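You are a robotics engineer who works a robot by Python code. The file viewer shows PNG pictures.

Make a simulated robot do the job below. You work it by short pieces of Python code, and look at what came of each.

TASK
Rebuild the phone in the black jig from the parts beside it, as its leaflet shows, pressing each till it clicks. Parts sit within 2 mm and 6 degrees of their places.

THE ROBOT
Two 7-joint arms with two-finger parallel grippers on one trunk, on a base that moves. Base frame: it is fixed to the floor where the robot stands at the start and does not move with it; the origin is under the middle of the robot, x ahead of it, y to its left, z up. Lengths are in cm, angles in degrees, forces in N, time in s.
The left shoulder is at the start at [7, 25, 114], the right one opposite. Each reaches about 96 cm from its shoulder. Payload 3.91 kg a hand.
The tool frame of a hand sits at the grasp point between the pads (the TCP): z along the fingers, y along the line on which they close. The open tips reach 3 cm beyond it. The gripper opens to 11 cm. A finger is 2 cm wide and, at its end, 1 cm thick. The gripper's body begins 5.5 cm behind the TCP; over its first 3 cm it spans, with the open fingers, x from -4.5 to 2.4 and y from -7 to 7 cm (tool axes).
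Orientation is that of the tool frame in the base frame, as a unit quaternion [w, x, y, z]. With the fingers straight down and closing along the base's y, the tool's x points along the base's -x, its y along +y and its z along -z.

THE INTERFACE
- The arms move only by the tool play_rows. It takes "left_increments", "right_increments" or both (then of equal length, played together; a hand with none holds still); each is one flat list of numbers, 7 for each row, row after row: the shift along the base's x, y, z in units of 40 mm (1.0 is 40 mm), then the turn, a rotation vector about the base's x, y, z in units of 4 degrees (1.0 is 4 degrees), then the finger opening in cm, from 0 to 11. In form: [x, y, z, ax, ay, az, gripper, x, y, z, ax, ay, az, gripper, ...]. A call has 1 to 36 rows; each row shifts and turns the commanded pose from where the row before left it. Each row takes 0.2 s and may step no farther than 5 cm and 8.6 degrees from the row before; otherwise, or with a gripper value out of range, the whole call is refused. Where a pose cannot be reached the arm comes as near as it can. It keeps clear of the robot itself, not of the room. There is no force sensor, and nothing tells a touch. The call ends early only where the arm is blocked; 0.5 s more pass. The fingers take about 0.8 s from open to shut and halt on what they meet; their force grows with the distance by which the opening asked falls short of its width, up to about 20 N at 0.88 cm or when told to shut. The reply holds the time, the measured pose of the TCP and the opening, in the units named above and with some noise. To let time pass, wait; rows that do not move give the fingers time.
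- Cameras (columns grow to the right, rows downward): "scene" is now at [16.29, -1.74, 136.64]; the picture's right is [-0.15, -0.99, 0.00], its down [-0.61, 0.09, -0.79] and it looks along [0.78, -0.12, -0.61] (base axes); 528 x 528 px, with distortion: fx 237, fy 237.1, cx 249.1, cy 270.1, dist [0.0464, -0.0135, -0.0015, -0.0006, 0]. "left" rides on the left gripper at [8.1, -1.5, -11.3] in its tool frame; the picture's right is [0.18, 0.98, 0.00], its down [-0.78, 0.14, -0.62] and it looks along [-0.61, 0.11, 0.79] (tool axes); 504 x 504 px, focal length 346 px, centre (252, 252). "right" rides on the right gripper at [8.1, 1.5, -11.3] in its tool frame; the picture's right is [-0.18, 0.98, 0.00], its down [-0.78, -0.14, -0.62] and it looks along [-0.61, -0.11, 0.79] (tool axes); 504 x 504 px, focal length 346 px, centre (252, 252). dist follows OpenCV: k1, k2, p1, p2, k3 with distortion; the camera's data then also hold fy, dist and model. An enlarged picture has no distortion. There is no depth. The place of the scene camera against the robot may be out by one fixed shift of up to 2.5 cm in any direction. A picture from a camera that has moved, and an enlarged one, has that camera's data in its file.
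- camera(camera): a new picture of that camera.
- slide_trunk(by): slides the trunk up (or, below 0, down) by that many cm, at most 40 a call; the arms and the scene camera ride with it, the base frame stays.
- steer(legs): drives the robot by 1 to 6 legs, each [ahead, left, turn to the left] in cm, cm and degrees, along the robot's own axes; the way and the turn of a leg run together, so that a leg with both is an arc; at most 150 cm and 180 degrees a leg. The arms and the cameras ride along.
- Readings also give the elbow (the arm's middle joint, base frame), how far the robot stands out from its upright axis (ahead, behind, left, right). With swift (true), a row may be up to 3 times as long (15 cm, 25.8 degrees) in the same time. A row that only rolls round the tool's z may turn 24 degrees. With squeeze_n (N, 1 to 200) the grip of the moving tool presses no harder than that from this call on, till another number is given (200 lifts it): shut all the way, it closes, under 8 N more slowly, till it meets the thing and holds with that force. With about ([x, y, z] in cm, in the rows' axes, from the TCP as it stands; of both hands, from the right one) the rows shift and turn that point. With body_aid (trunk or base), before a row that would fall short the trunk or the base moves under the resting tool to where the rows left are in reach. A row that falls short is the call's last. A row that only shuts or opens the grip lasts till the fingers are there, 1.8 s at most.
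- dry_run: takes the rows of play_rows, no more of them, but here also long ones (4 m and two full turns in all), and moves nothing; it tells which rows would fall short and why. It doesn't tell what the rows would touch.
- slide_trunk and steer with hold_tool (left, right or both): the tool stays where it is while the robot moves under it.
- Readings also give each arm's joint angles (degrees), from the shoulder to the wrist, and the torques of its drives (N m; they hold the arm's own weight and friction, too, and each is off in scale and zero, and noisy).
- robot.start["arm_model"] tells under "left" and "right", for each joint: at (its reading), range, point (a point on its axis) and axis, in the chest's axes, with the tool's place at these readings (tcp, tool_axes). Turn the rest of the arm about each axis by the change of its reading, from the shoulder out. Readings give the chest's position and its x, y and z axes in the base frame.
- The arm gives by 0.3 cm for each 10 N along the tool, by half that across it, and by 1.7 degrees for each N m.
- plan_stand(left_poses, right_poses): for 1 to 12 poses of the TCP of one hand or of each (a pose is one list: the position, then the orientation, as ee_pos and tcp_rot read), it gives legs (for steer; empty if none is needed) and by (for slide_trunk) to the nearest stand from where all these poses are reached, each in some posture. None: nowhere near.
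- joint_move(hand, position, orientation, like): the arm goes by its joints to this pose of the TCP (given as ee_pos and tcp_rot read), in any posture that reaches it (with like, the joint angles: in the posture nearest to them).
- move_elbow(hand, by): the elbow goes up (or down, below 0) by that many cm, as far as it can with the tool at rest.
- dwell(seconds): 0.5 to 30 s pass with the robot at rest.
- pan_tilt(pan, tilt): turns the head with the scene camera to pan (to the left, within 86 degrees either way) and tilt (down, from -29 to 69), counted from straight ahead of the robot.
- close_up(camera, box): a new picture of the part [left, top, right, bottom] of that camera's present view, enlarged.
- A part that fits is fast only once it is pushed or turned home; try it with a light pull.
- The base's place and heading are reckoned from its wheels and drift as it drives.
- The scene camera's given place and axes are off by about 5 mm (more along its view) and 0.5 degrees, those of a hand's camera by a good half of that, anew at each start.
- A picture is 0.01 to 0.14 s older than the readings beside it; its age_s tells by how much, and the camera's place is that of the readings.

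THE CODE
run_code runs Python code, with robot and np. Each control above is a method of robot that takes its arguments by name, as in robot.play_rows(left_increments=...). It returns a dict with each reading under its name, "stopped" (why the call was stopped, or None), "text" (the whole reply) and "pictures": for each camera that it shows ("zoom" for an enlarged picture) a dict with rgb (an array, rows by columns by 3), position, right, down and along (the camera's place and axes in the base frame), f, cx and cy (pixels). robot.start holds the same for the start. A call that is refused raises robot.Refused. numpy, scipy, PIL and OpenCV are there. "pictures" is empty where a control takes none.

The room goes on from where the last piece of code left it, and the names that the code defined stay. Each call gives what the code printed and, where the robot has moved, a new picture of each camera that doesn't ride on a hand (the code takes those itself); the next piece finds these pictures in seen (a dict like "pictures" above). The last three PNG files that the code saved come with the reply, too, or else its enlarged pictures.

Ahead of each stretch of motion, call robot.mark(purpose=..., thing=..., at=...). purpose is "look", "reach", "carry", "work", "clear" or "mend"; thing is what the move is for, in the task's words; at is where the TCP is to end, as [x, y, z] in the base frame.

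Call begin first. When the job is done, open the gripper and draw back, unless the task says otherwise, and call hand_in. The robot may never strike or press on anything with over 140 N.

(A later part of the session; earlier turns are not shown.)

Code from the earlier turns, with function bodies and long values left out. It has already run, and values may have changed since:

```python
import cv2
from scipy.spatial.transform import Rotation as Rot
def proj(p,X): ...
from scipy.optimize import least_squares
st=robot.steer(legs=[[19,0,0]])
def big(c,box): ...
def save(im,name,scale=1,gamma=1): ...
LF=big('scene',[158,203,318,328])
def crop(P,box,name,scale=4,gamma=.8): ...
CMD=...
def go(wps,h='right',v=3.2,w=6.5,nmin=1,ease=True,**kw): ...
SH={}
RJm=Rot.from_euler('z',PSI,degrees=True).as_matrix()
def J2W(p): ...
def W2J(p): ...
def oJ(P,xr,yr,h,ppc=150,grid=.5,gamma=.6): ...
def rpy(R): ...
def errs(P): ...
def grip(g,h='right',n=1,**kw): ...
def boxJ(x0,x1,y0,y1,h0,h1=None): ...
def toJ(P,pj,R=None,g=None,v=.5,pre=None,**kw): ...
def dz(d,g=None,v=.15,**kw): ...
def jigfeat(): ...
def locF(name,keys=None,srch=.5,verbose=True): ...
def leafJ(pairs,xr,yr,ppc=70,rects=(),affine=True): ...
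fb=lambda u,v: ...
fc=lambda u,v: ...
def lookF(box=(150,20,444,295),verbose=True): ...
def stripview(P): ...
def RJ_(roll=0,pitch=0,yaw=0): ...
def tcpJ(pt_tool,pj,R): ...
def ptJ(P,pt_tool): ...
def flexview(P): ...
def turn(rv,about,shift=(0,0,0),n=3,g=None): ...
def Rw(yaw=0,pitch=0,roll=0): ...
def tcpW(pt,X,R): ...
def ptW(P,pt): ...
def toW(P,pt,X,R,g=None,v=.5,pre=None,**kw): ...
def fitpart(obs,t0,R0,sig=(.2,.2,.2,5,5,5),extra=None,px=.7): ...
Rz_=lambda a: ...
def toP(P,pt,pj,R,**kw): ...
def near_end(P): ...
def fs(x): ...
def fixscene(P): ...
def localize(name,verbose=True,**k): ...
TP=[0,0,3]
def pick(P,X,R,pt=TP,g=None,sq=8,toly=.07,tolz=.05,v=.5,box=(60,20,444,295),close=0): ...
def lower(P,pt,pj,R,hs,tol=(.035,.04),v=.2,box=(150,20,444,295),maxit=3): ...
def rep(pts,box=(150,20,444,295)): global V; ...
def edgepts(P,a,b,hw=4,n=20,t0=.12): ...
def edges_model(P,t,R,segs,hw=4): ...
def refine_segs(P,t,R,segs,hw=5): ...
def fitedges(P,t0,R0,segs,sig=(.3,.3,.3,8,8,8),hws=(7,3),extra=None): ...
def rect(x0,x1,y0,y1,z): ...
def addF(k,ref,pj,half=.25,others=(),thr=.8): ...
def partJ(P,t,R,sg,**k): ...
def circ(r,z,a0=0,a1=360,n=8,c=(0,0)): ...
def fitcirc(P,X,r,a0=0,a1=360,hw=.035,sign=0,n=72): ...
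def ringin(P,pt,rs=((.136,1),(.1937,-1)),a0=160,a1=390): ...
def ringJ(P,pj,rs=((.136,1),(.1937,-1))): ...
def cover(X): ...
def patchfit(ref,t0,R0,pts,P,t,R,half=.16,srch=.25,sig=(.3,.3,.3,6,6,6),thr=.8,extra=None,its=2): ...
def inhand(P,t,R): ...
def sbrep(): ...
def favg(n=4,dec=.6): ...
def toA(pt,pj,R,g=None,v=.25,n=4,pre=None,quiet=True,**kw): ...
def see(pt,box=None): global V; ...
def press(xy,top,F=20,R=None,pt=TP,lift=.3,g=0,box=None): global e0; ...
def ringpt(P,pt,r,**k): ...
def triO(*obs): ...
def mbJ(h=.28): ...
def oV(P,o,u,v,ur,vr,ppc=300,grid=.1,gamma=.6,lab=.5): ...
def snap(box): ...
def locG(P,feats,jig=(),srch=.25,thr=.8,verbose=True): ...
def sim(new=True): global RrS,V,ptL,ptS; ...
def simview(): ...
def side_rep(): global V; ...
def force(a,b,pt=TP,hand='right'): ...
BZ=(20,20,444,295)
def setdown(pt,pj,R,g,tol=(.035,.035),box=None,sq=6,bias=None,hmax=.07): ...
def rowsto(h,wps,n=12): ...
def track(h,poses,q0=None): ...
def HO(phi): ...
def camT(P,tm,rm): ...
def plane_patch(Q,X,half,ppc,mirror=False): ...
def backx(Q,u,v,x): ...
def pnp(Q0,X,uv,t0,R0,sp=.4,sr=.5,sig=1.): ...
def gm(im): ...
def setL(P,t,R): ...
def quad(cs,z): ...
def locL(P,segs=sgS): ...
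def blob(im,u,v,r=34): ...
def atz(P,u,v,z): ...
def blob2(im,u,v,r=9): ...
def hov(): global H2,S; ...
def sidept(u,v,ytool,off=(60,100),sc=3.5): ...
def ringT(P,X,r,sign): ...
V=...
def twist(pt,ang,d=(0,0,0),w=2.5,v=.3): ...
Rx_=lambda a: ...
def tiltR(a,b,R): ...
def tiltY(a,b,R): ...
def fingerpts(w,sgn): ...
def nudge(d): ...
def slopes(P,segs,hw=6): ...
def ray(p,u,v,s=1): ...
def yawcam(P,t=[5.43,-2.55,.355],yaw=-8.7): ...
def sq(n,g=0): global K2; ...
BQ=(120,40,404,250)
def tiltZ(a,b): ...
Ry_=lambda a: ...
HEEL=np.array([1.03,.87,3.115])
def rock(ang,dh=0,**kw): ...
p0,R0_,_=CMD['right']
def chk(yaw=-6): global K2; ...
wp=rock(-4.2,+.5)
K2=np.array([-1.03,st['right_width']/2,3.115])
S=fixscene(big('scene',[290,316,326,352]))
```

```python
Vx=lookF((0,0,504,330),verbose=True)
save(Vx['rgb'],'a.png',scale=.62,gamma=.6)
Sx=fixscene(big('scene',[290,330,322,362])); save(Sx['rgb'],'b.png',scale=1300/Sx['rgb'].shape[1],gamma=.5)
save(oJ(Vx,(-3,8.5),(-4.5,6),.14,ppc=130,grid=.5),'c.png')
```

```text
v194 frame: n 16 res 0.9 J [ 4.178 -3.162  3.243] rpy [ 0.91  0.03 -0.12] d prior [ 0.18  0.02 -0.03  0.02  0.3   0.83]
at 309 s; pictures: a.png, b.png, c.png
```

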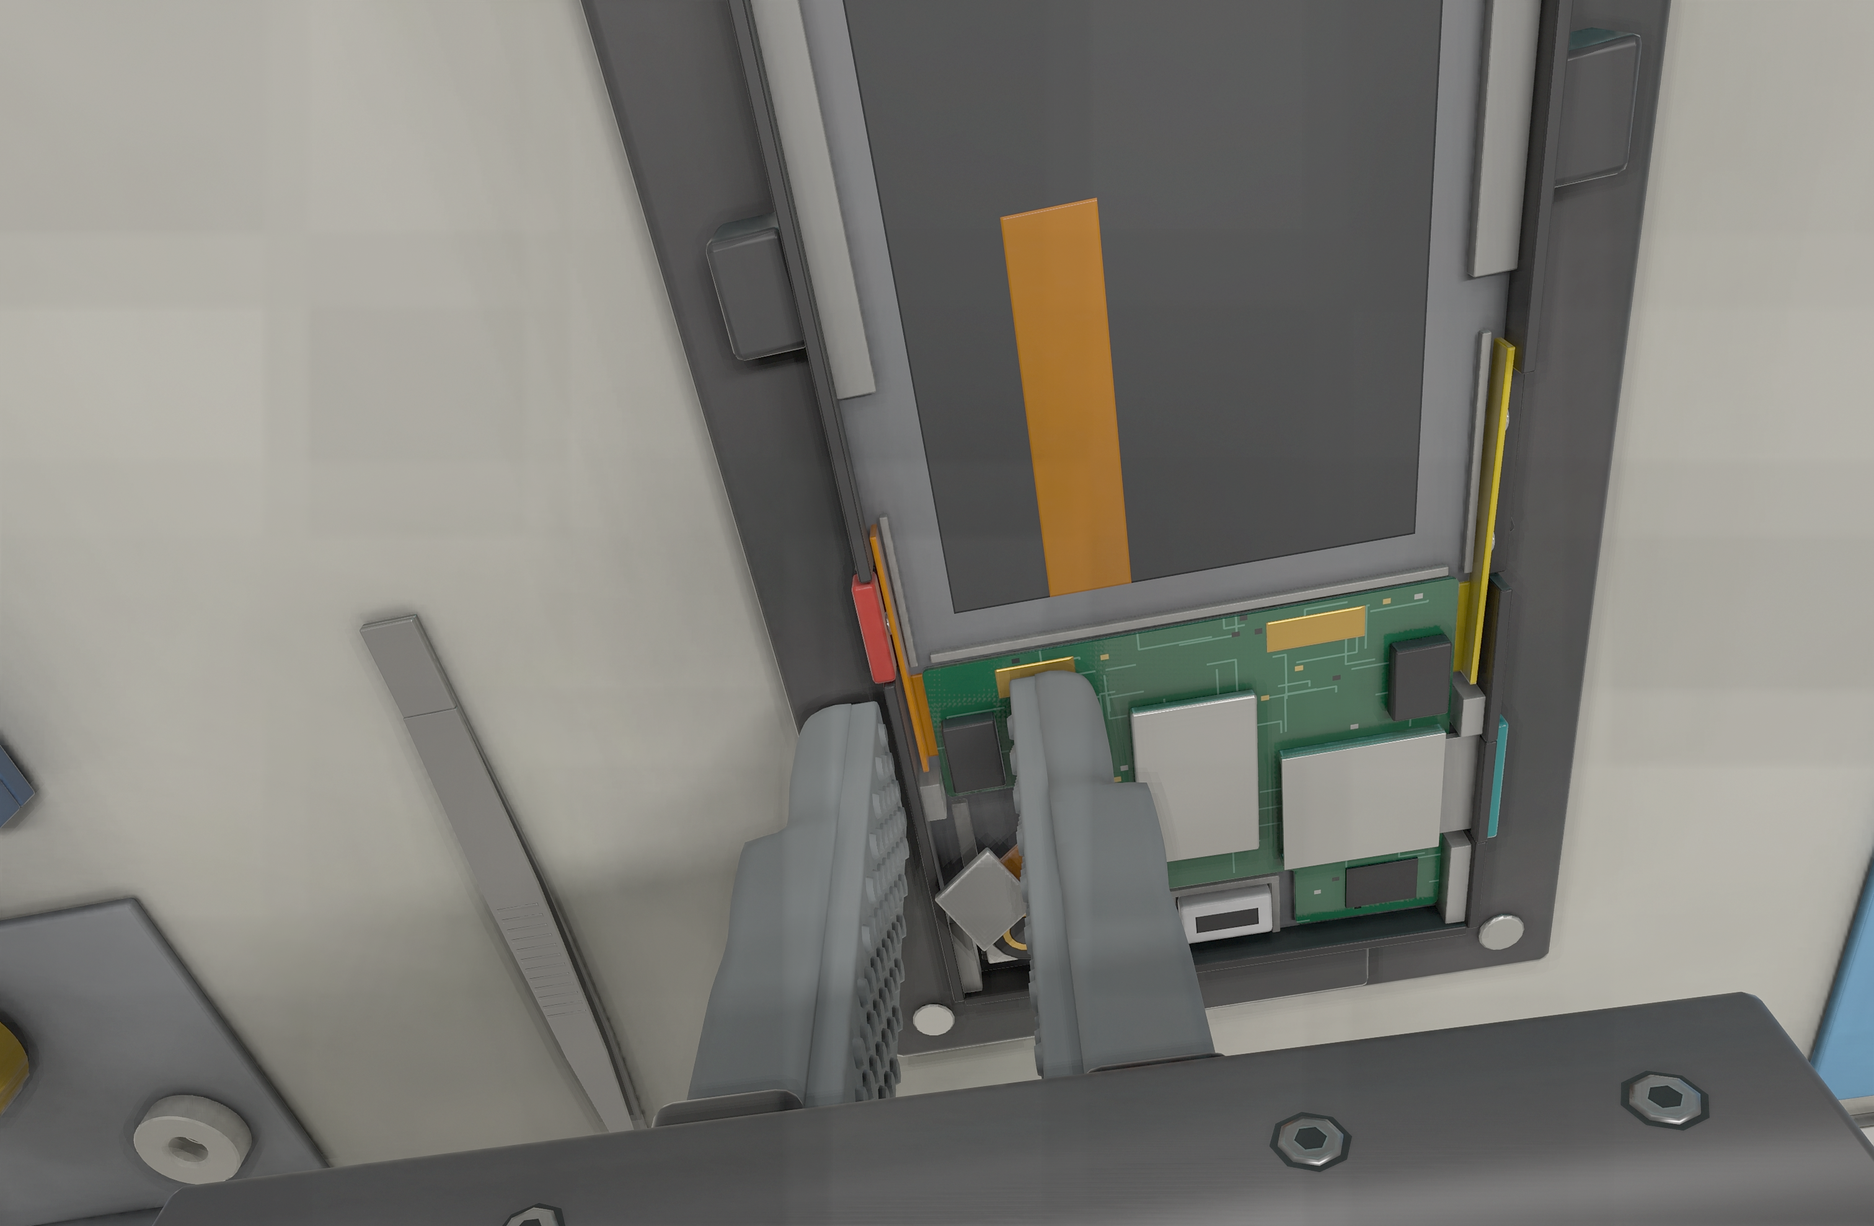

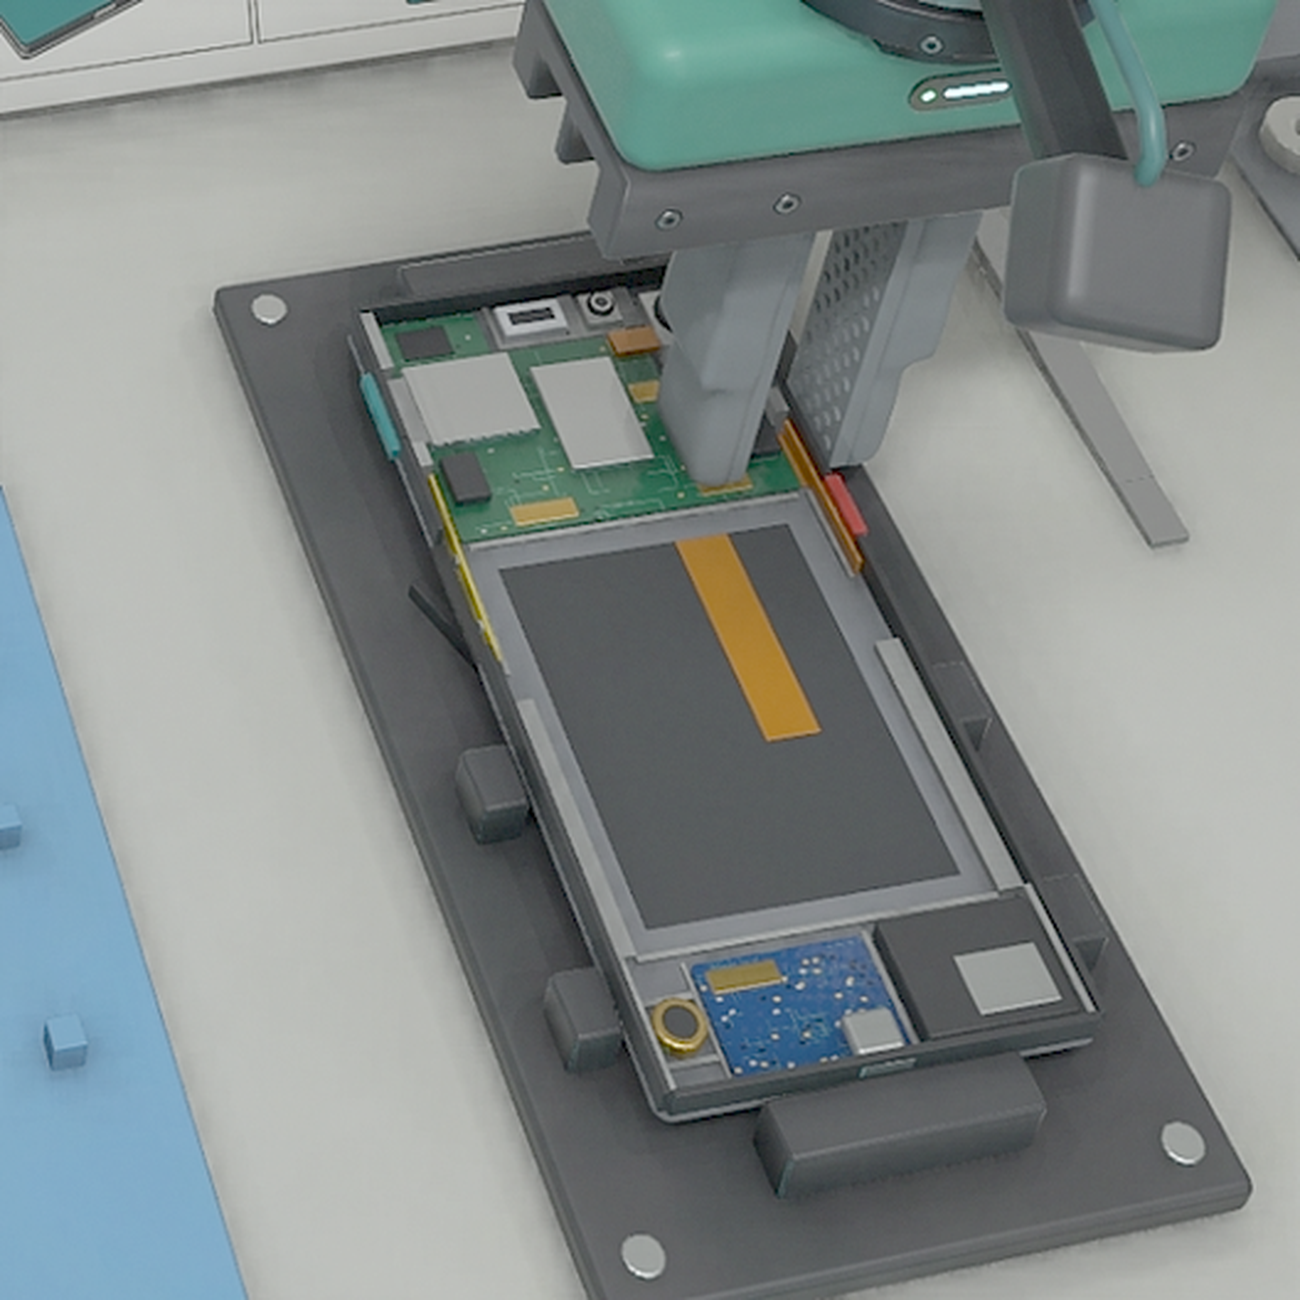

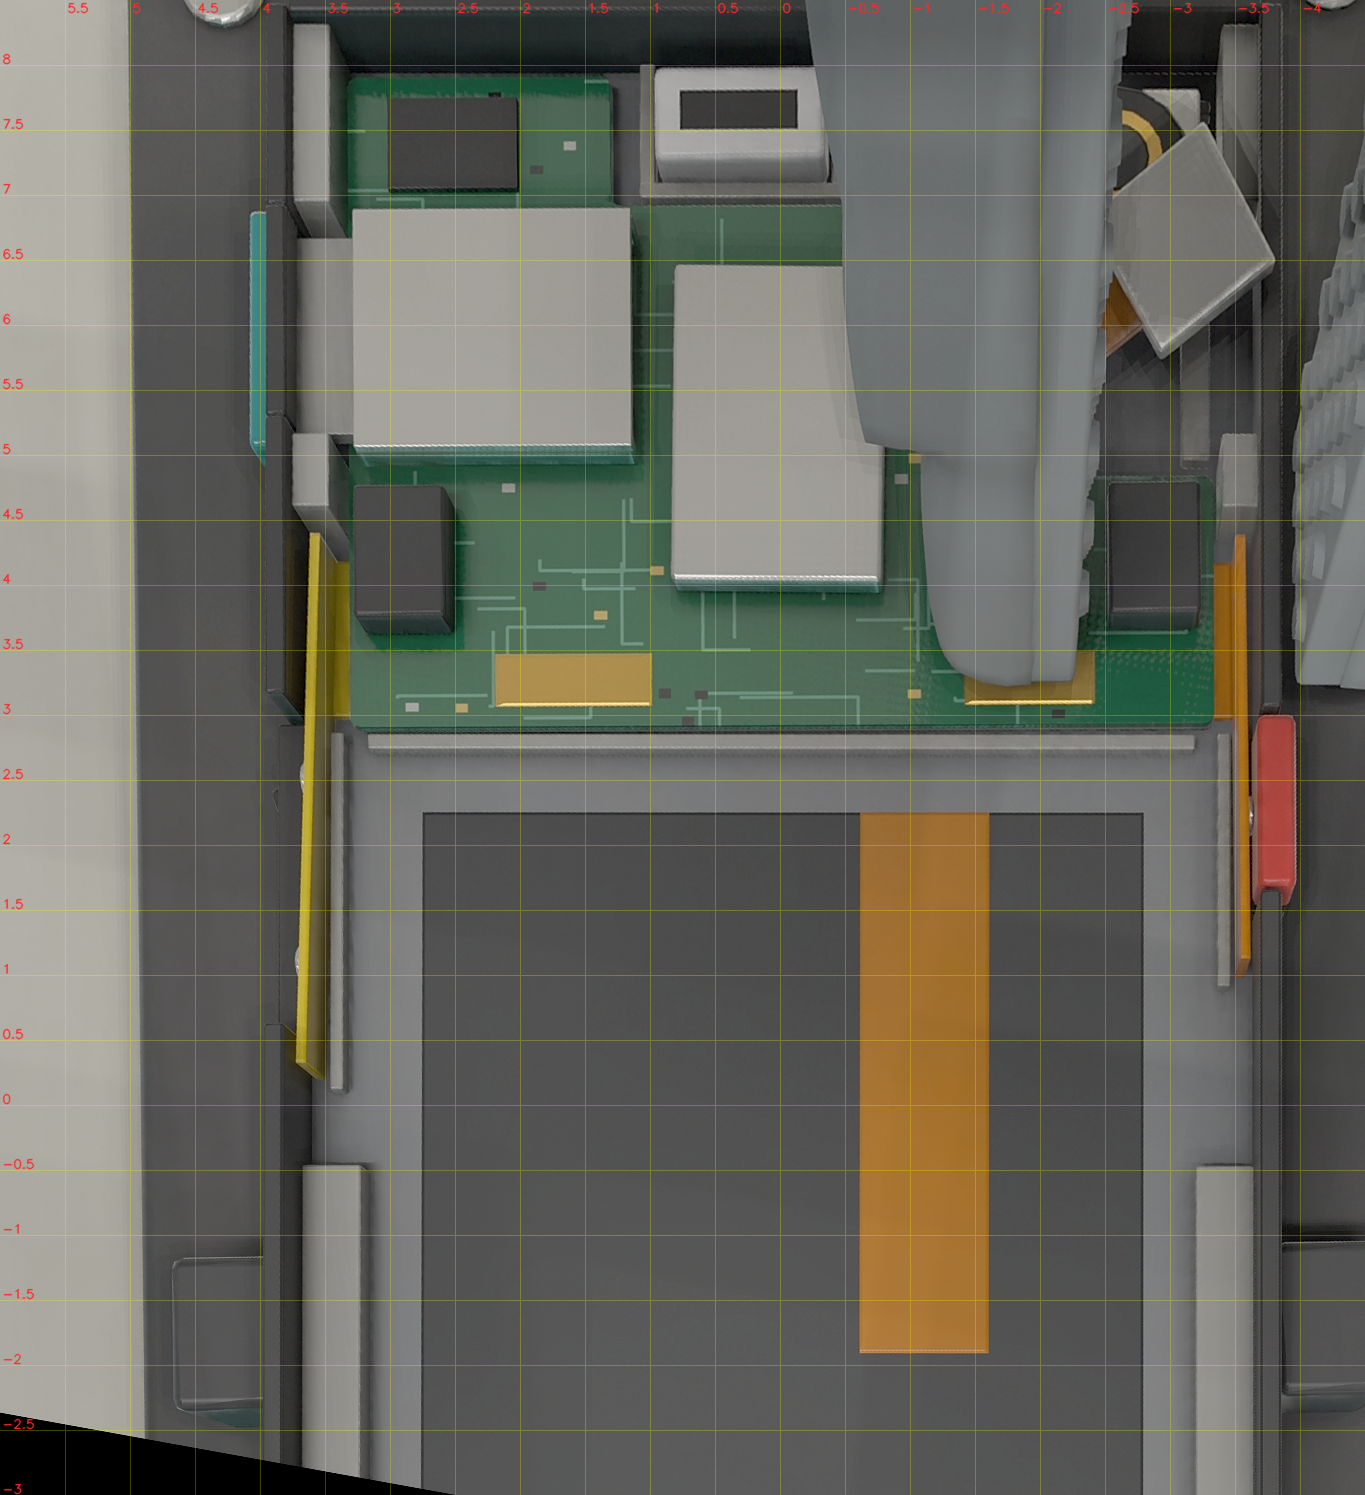

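```python
ims=[]
for n in ['v170','v180','v185','v186','v187','v188','v189','v190','v191','v192','v193','v194']:
    P=SH[n]; im=oJ(P,(-.5,5),(3,4.6),.45,ppc=90,grid=1); cv2.putText(im,n,(5,480),0,.7,(255,255,0),2); ims.append(im)
save(np.hstack(ims),'a.png')
crop(LF,(60,20,900,270),'b.png',2) if False else None
print(LF['rgb'].shape if isinstance(LF,dict) else np.shape(LF))
save(LF['rgb'] if isinstance(LF,dict) else LF,'b.png',scale=1.6)
```

```text
(749, 958, 3)
at 309 s; pictures: a.png, b.png
```

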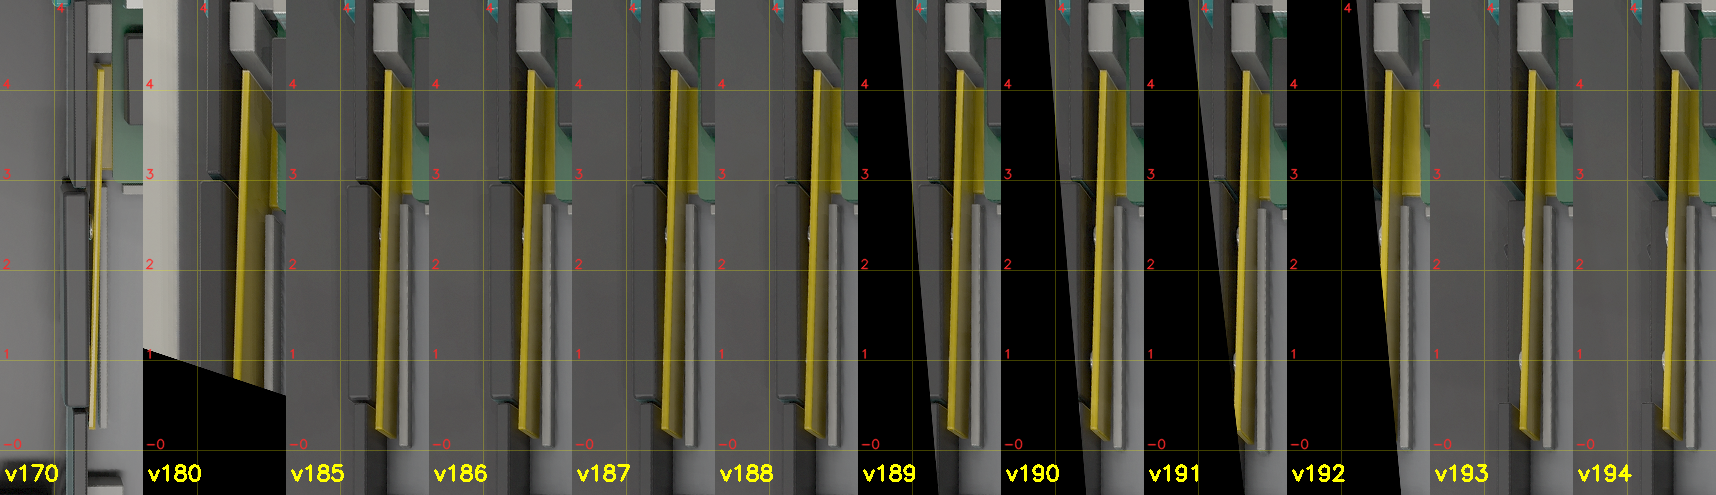

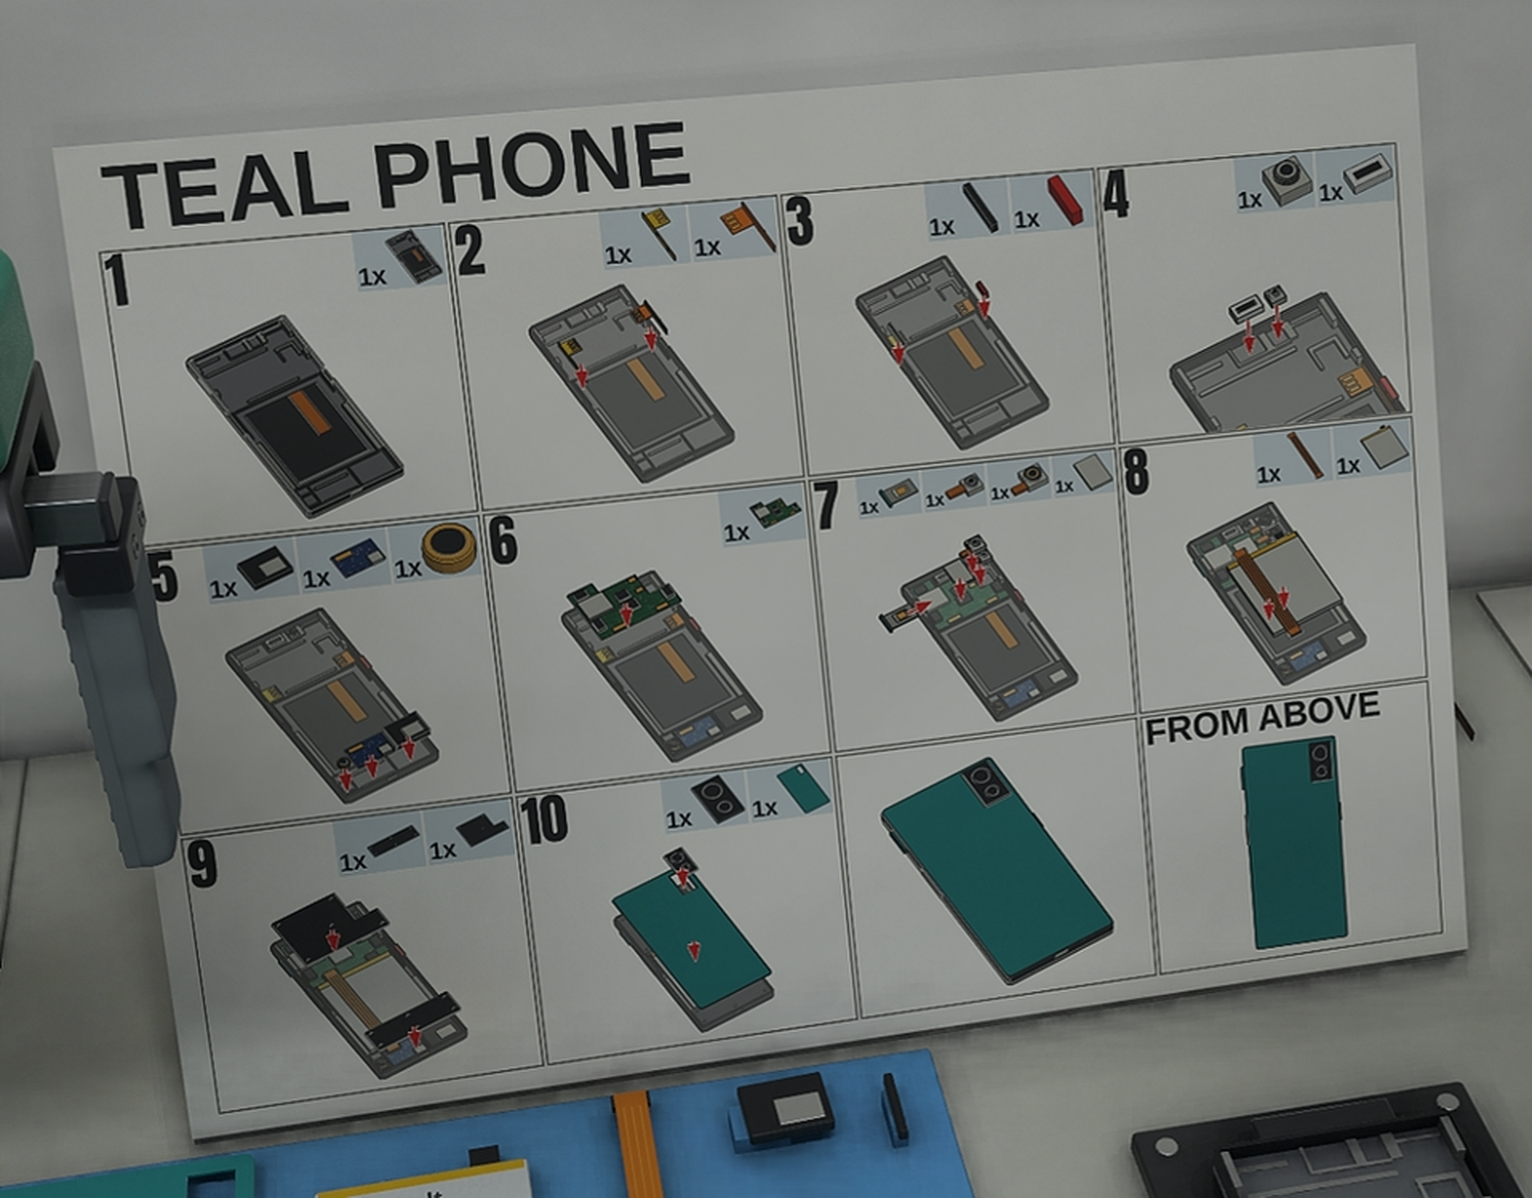

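```python
p0=CMD['right'][0]
robot.mark(purpose='mend',thing='small rear camera',at=[float(x) for x in p0+[0,0,3.2]])
go([(p0+RJm@[-.1,0,.6],None,1.6),(p0+RJm@[-.15,0,1.4],None,1.6),(p0+RJm@[-.15,0,3.2],None,4.2)],v=.55,quiet=True,squeeze_n=20)
Va=lookF((20,20,484,315),verbose=True)
save(Va['rgb'],'a.png',scale=.65,gamma=.6)
u,v=proj(Va,J2W([6,-2.7,.6])); save(Va['rgb'][int(v)-220:int(v)+220,int(u)-220:int(u)+220],'b.png',scale=3,gamma=.6)
```

```text
v195 frame: n 15 res 0.8 J [ 4.036 -3.196  6.441] rpy [ 0.8  -0.04 -0.06] d prior [ 0.13  0.12 -0.05  0.05  0.34  0.87]
at 312 s; pictures: scene, a.png, b.png
```

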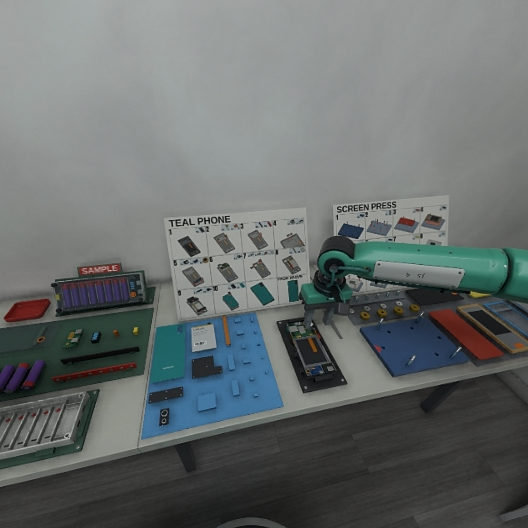

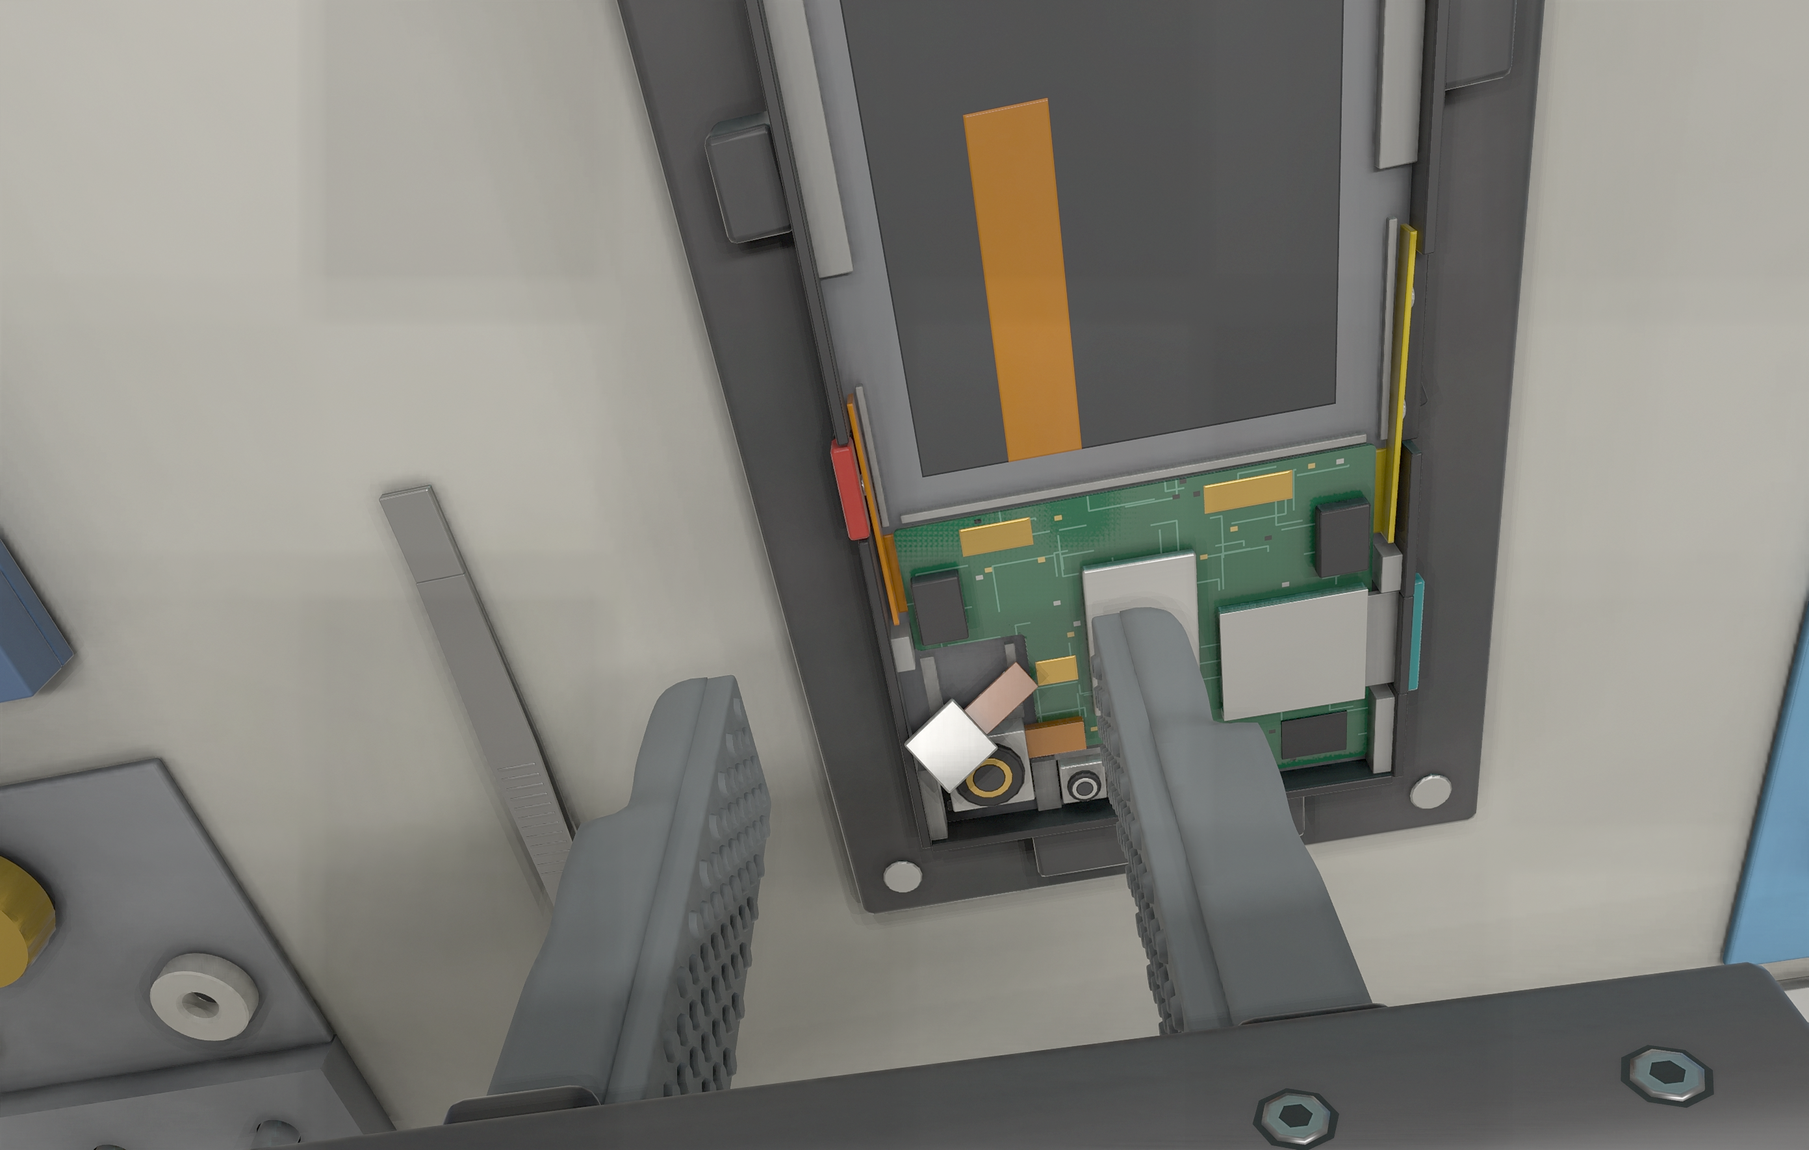

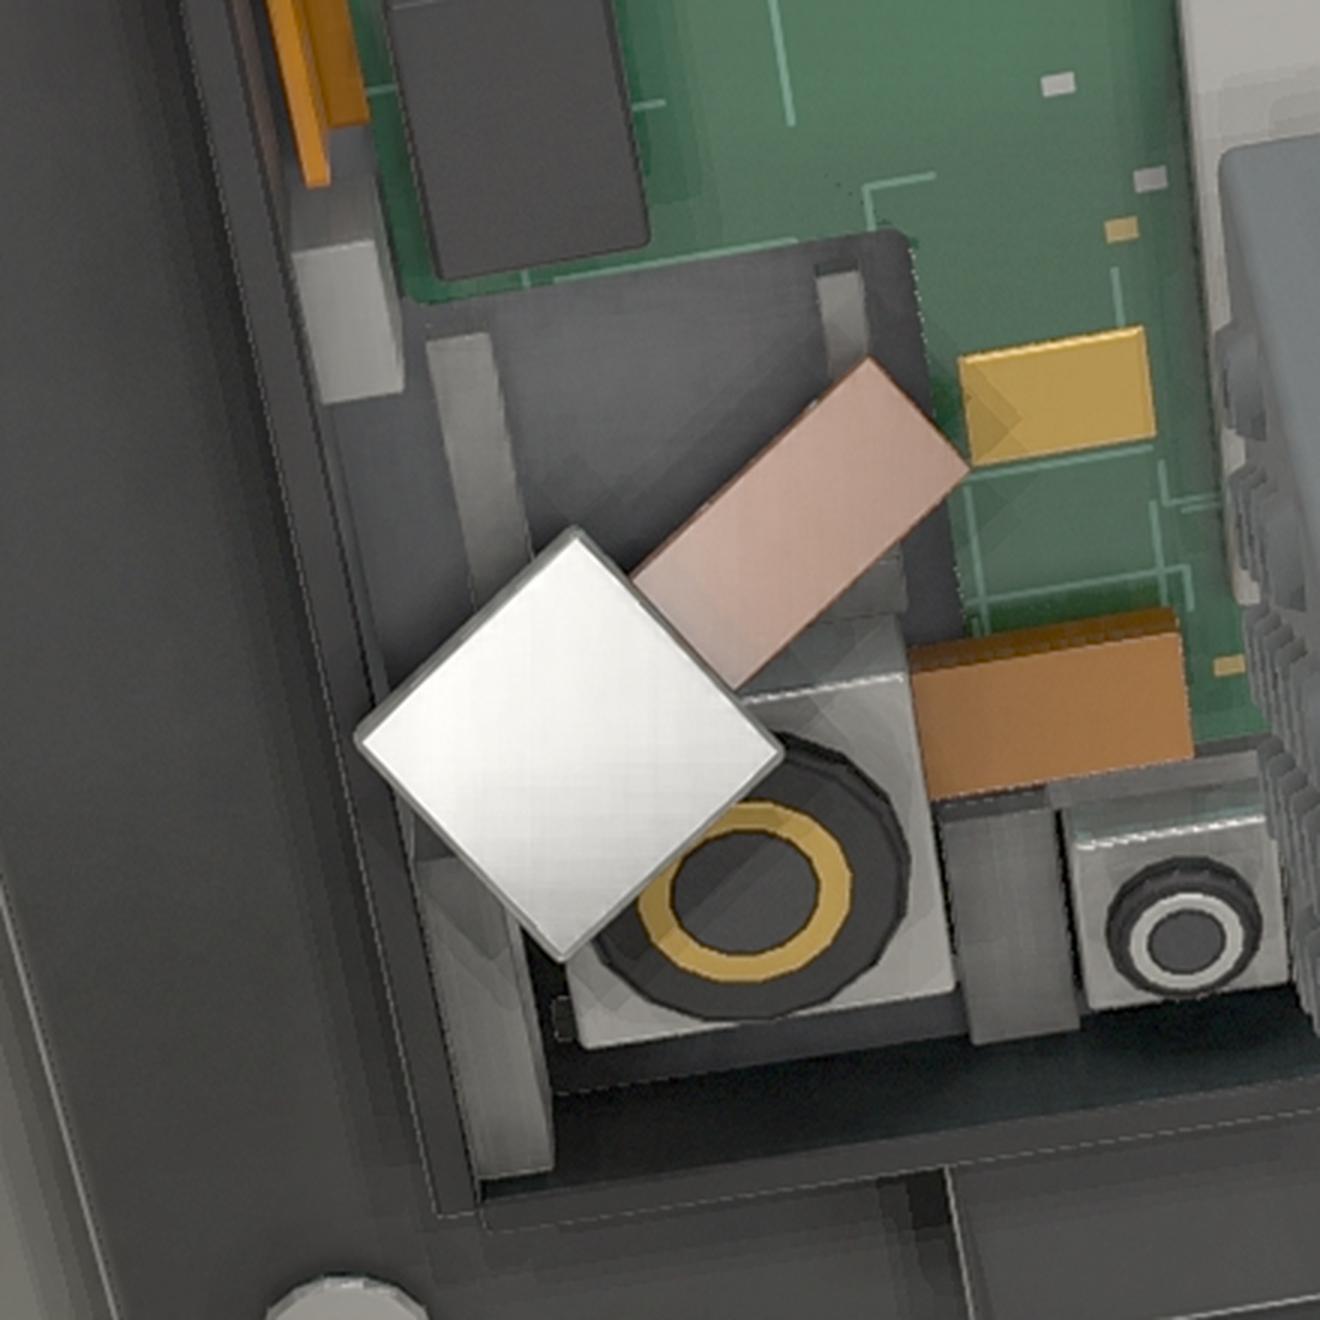

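```python
u,v=proj(Va,J2W([6,-2.7,.6])); off=np.array([int(u)-220,int(v)-220])
uvA=np.array([(576,527),(785,752),(562,965),(354,738),(869,356),(971,467)])/3+off
uvX=np.array([proj(Vx,J2W([x,y,.14])) for x,y in[(5.755,-2.94),(6.5,-3.8),(7.55,-3.24)]])
# part axes: Y to the tail, Z to the lens (down here), X = Y x Z
MP=np.array([[.49,.49,0],[-.49,.49,0],[-.49,-.49,0],[.49,-.49,0],[.245,1.53,.155],[-.245,1.53,.155]])
best=None
for sx in(1,-1):
    M=MP*[sx,1,1]
    Y0=np.array([-.5,.8,-.3]); Y0/=np.linalg.norm(Y0); Z0_=np.array([.45,0,-.9]); Z0_-=Y0*(Y0@Z0_); Z0_/=np.linalg.norm(Z0_); R0=np.c_[np.cross(Y0,Z0_),Y0,Z0_]
    def f(x):
        R=Rot.from_rotvec(x[3:]).as_matrix()@R0; W=np.array([J2W(p) for p in x[:3]+M@R.T]); return np.r_[(proj(Va,W)-uvA).ravel(),(proj(Vx,W[[0,3,2]])-uvX).ravel()]
    s=least_squares(f,[6.1,-3,.9,0,0,0]); print(sx,s.cost,s.x[:3],np.sqrt(np.diag(np.linalg.inv(s.jac.T@s.jac))).round(3))
    if best is None or s.cost<best[0]: best=(s.cost,s.x[:3],Rot.from_rotvec(s.x[3:]).as_matrix()@R0,M)
_,tC,RC,M=best; print(RC); print(tC+M@RC.T)
z=robot.close_up(camera='scene',box=[286,334,316,364])['pictures']['zoom']
Sx=fixscene(dict(z)); save(Sx['rgb'][60:330,120:390],'a.png',scale=4.5,gamma=.42)
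print([(k,np.round(SH[k]['T'][0],1).tolist(),SH[k]['w']) for k in SH if k.startswith('v') and 30<int(k[1:])<72 and 'T' in SH[k]])
```

```text
1 7.288686281036306 [ 6.027 -3.025  0.984] [0.026 0.004 0.039 0.047 0.057 0.03 ]
-1 5.629182653563138 [ 6.056 -3.028  0.937] [0.029 0.004 0.043 0.059 0.048 0.098]
[[ 0.745 -0.426 -0.513]
 [ 0.564  0.813  0.145]
 [ 0.356 -0.397  0.846]]
[[ 5.483 -2.906  0.568]
 [ 6.213 -2.353  0.917]
 [ 6.63  -3.15   1.306]
 [ 5.9   -3.702  0.958]
 [ 5.143 -1.899  0.373]
 [ 5.508 -1.623  0.547]]
[('v31', [70.6, -25.8, 85.3], 0.06), ('v32', [70.6, -25.8, 85.2], 0.06), ('v33', [70.7, -25.8, 85.2], 0.92), ('v34', [72.1, -25.8, 85.4], 0.92), ('v35', [72.1, -25.7, 85.1], 0.85), ('v36', [72.1, -25.7, 85.0], 0.85), ('v37', [72.1, -25.7, 85.0], 0.85), ('v38', [72.1, -25.7, 85.0], 0.83), ('v39', [72.1, -25.7, 85.0], 0.83), ('v40', [72.1, -25.8, 85.9], 0.9), ('v43', [81.0, -9.2, 84.2], 0.9), ('v44', [80.9, -9.2, 84.2], 0.21), ('v45', [70.4, -18.5, 86.0], 0.27), ('v46', [70.4, -18.5, 85.8], 0.27), ('v47', [70.4, -18.5, 85.6], 0.27), ('v48', [70.4, -18.5, 85.3], 0.27), ('v49', [70.4, -18.5, 85.3], 0.27), ('v50', [70.4, -18.7, 85.3], 0.27), ('v51', [70.4, -18.5, 85.3], 0.27), ('v52', [70.5, -18.4, 85.2], 0.69), ('v53', [70.5, -21.5, 85.5], 5.06), ('v54', [70.5, -21.5, 85.2], 5.05), ('v55', [70.5, -21.4, 85.1], 5.05), ('v56', [70.5, -21.4, 85.1], 5.05), ('v57', [76.4, -9.4, 85.2], 2.04), ('v58', [76.4, -9.4, 84.1], 0.68), ('v59', [76.3, -9.5, 84.2], 0.68), ('v60', [76.4, -9.5, 84.3], 0.22), ('v61', [71.2, -26.0, 86.0], 0.22), ('v62', [71.1, -25.9, 85.8], 0.22), ('v63', [71.2, -26.0, 85.6], 0.22), ('v64', [71.2, -26.0, 85.4], 0.22), ('v65', [71.2, -26.0, 85.4], 0.68), ('v66', [71.1, -22.9, 85.8], 4.89), ('v67', [71.0, -23.0, 85.3], 4.88), ('v68', [71.0, -23.0, 86.4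], 4.89), ('v69', [70.2, -10.0, 84.7], 1.92), ('v70', [70.2, -10.2, 83.4], 1.87), ('v71', [70.3, -10.2, 83.4], 1.25)]
at 312 s; pictures: a.png
```

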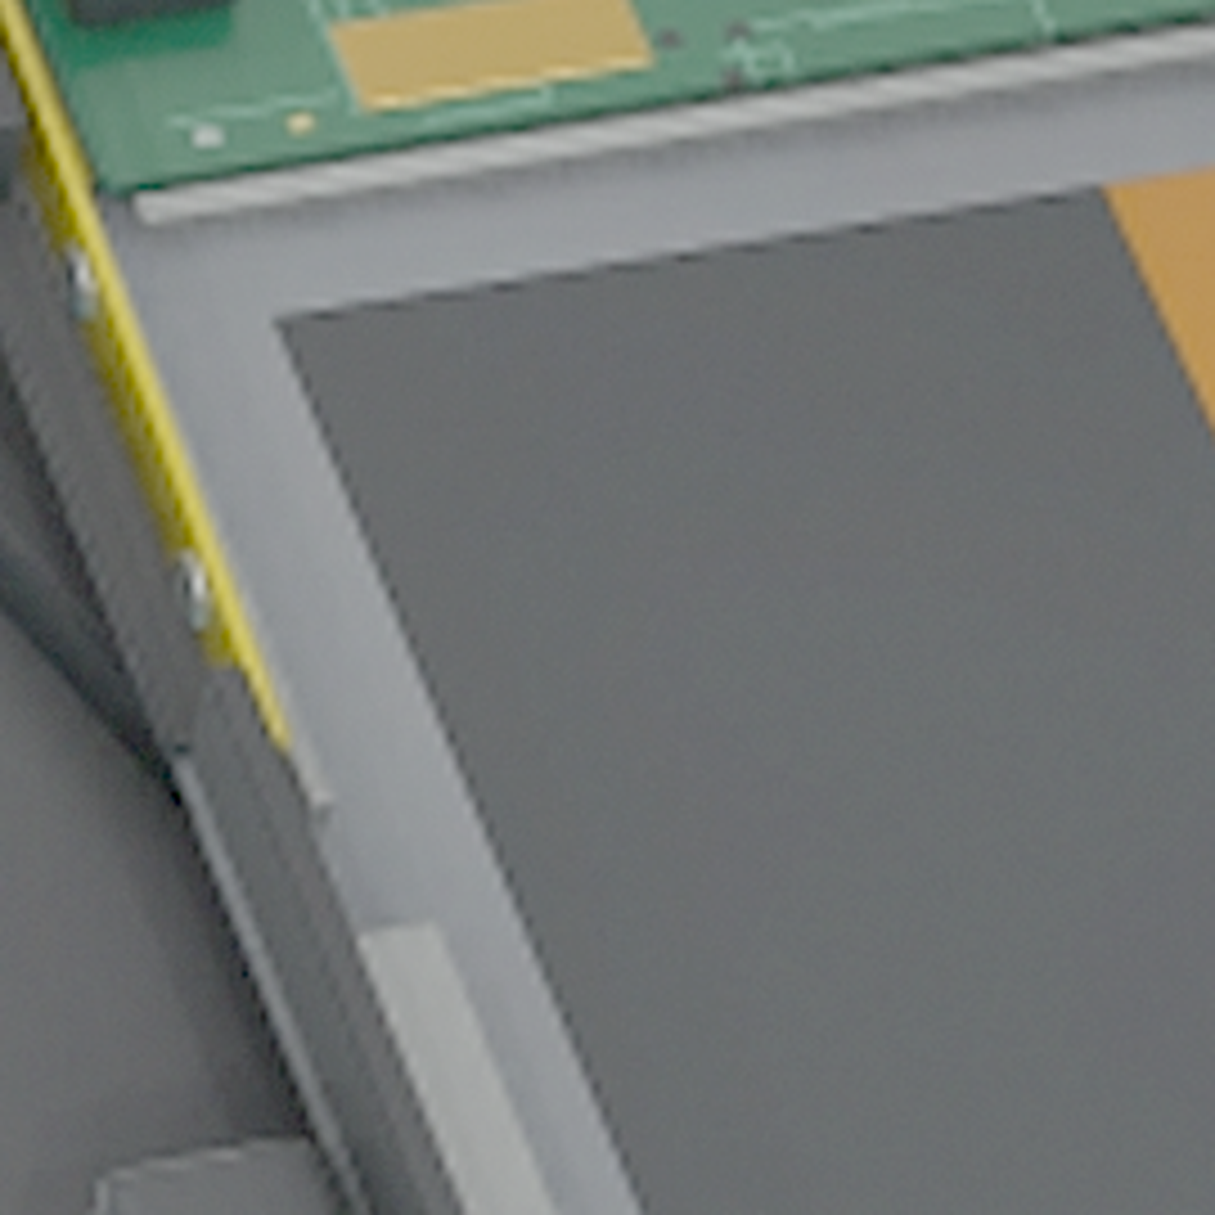

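```python
M=MP.copy(); Y0=np.array([-.5,.8,-.3]); Y0/=np.linalg.norm(Y0); Z0_=np.array([.45,0,-.9]); Z0_-=Y0*(Y0@Z0_); Z0_/=np.linalg.norm(Z0_); R0=np.c_[np.cross(Y0,Z0_),Y0,Z0_]
s=least_squares(f,[6.1,-3,.9,0,0,0]); tC=s.x[:3]; RC=Rot.from_rotvec(s.x[3:]).as_matrix()@R0; print(tC,RC,tC+M@RC.T,sep='\n')
ims=[]
for n in('v43','v45','v51','v52'):
    P=SH[n]; u,v=proj(P,ptW(P,[0,0,3.1])); ims.append(P['rgb'][int(v)-260:int(v)+220,int(u)-230:int(u)+230]); print(n,ptJ(P,TP),rpy(RJm.T@P['T'][1]))
save(np.vstack([np.hstack(ims[:2]),np.hstack(ims[2:])]),'a.png',scale=1.7,gamma=.5)
for n in('v53','v54','v55','v56'): print(n,ptJ(SH[n],[0,SH[n]['w']/2+.4,3]),rpy(RJm.T@SH[n]['T'][1]),errs(SH[n])[0])
save(np.hstack([oJ(SH[n],(-.2,3.6),(3.1,4.4),.52,ppc=280,grid=.25,gamma=.45) for n in('v169','v170','v185','v195')]),'b.png')
```

```text
[ 6.027 -3.025  0.984]
[[-0.697 -0.502  0.511]
 [-0.57   0.821  0.03 ]
 [-0.435 -0.271 -0.859]]
[[ 5.44  -2.902  0.638]
 [ 6.123 -2.344  1.065]
 [ 6.615 -3.149  1.33 ]
 [ 5.932 -3.707  0.904]
 [ 5.168 -1.904  0.331]
 [ 5.509 -1.624  0.544]]
v43 [12.727 12.565 -0.597] [ 0.07  0.09 -0.37]
v45 [1.746 3.739 1.244] [0.31 0.01 0.19]
v51 [1.734 3.764 0.555] [ 0.81 -0.08 -0.07]
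v52 [1.77  3.834 0.447] [-0.27  0.21  0.21]
v53 [1.671 3.934 0.973] [ 4.79 -0.01  0.21] [-0.087  0.06  -0.041]
v54 [1.666 3.974 0.774] [ 6.1  -0.1   0.22] [-0.094  0.044  0.327]
v55 [1.66  3.986 0.602] [ 4.75 -0.04  0.18] [-0.103  0.119  0.37 ]
v56 [1.66  3.984 0.59 ] [ 4.69 -0.05  0.17] [-0.104  0.12   0.502]
at 312 s; pictures: a.png, b.png
```

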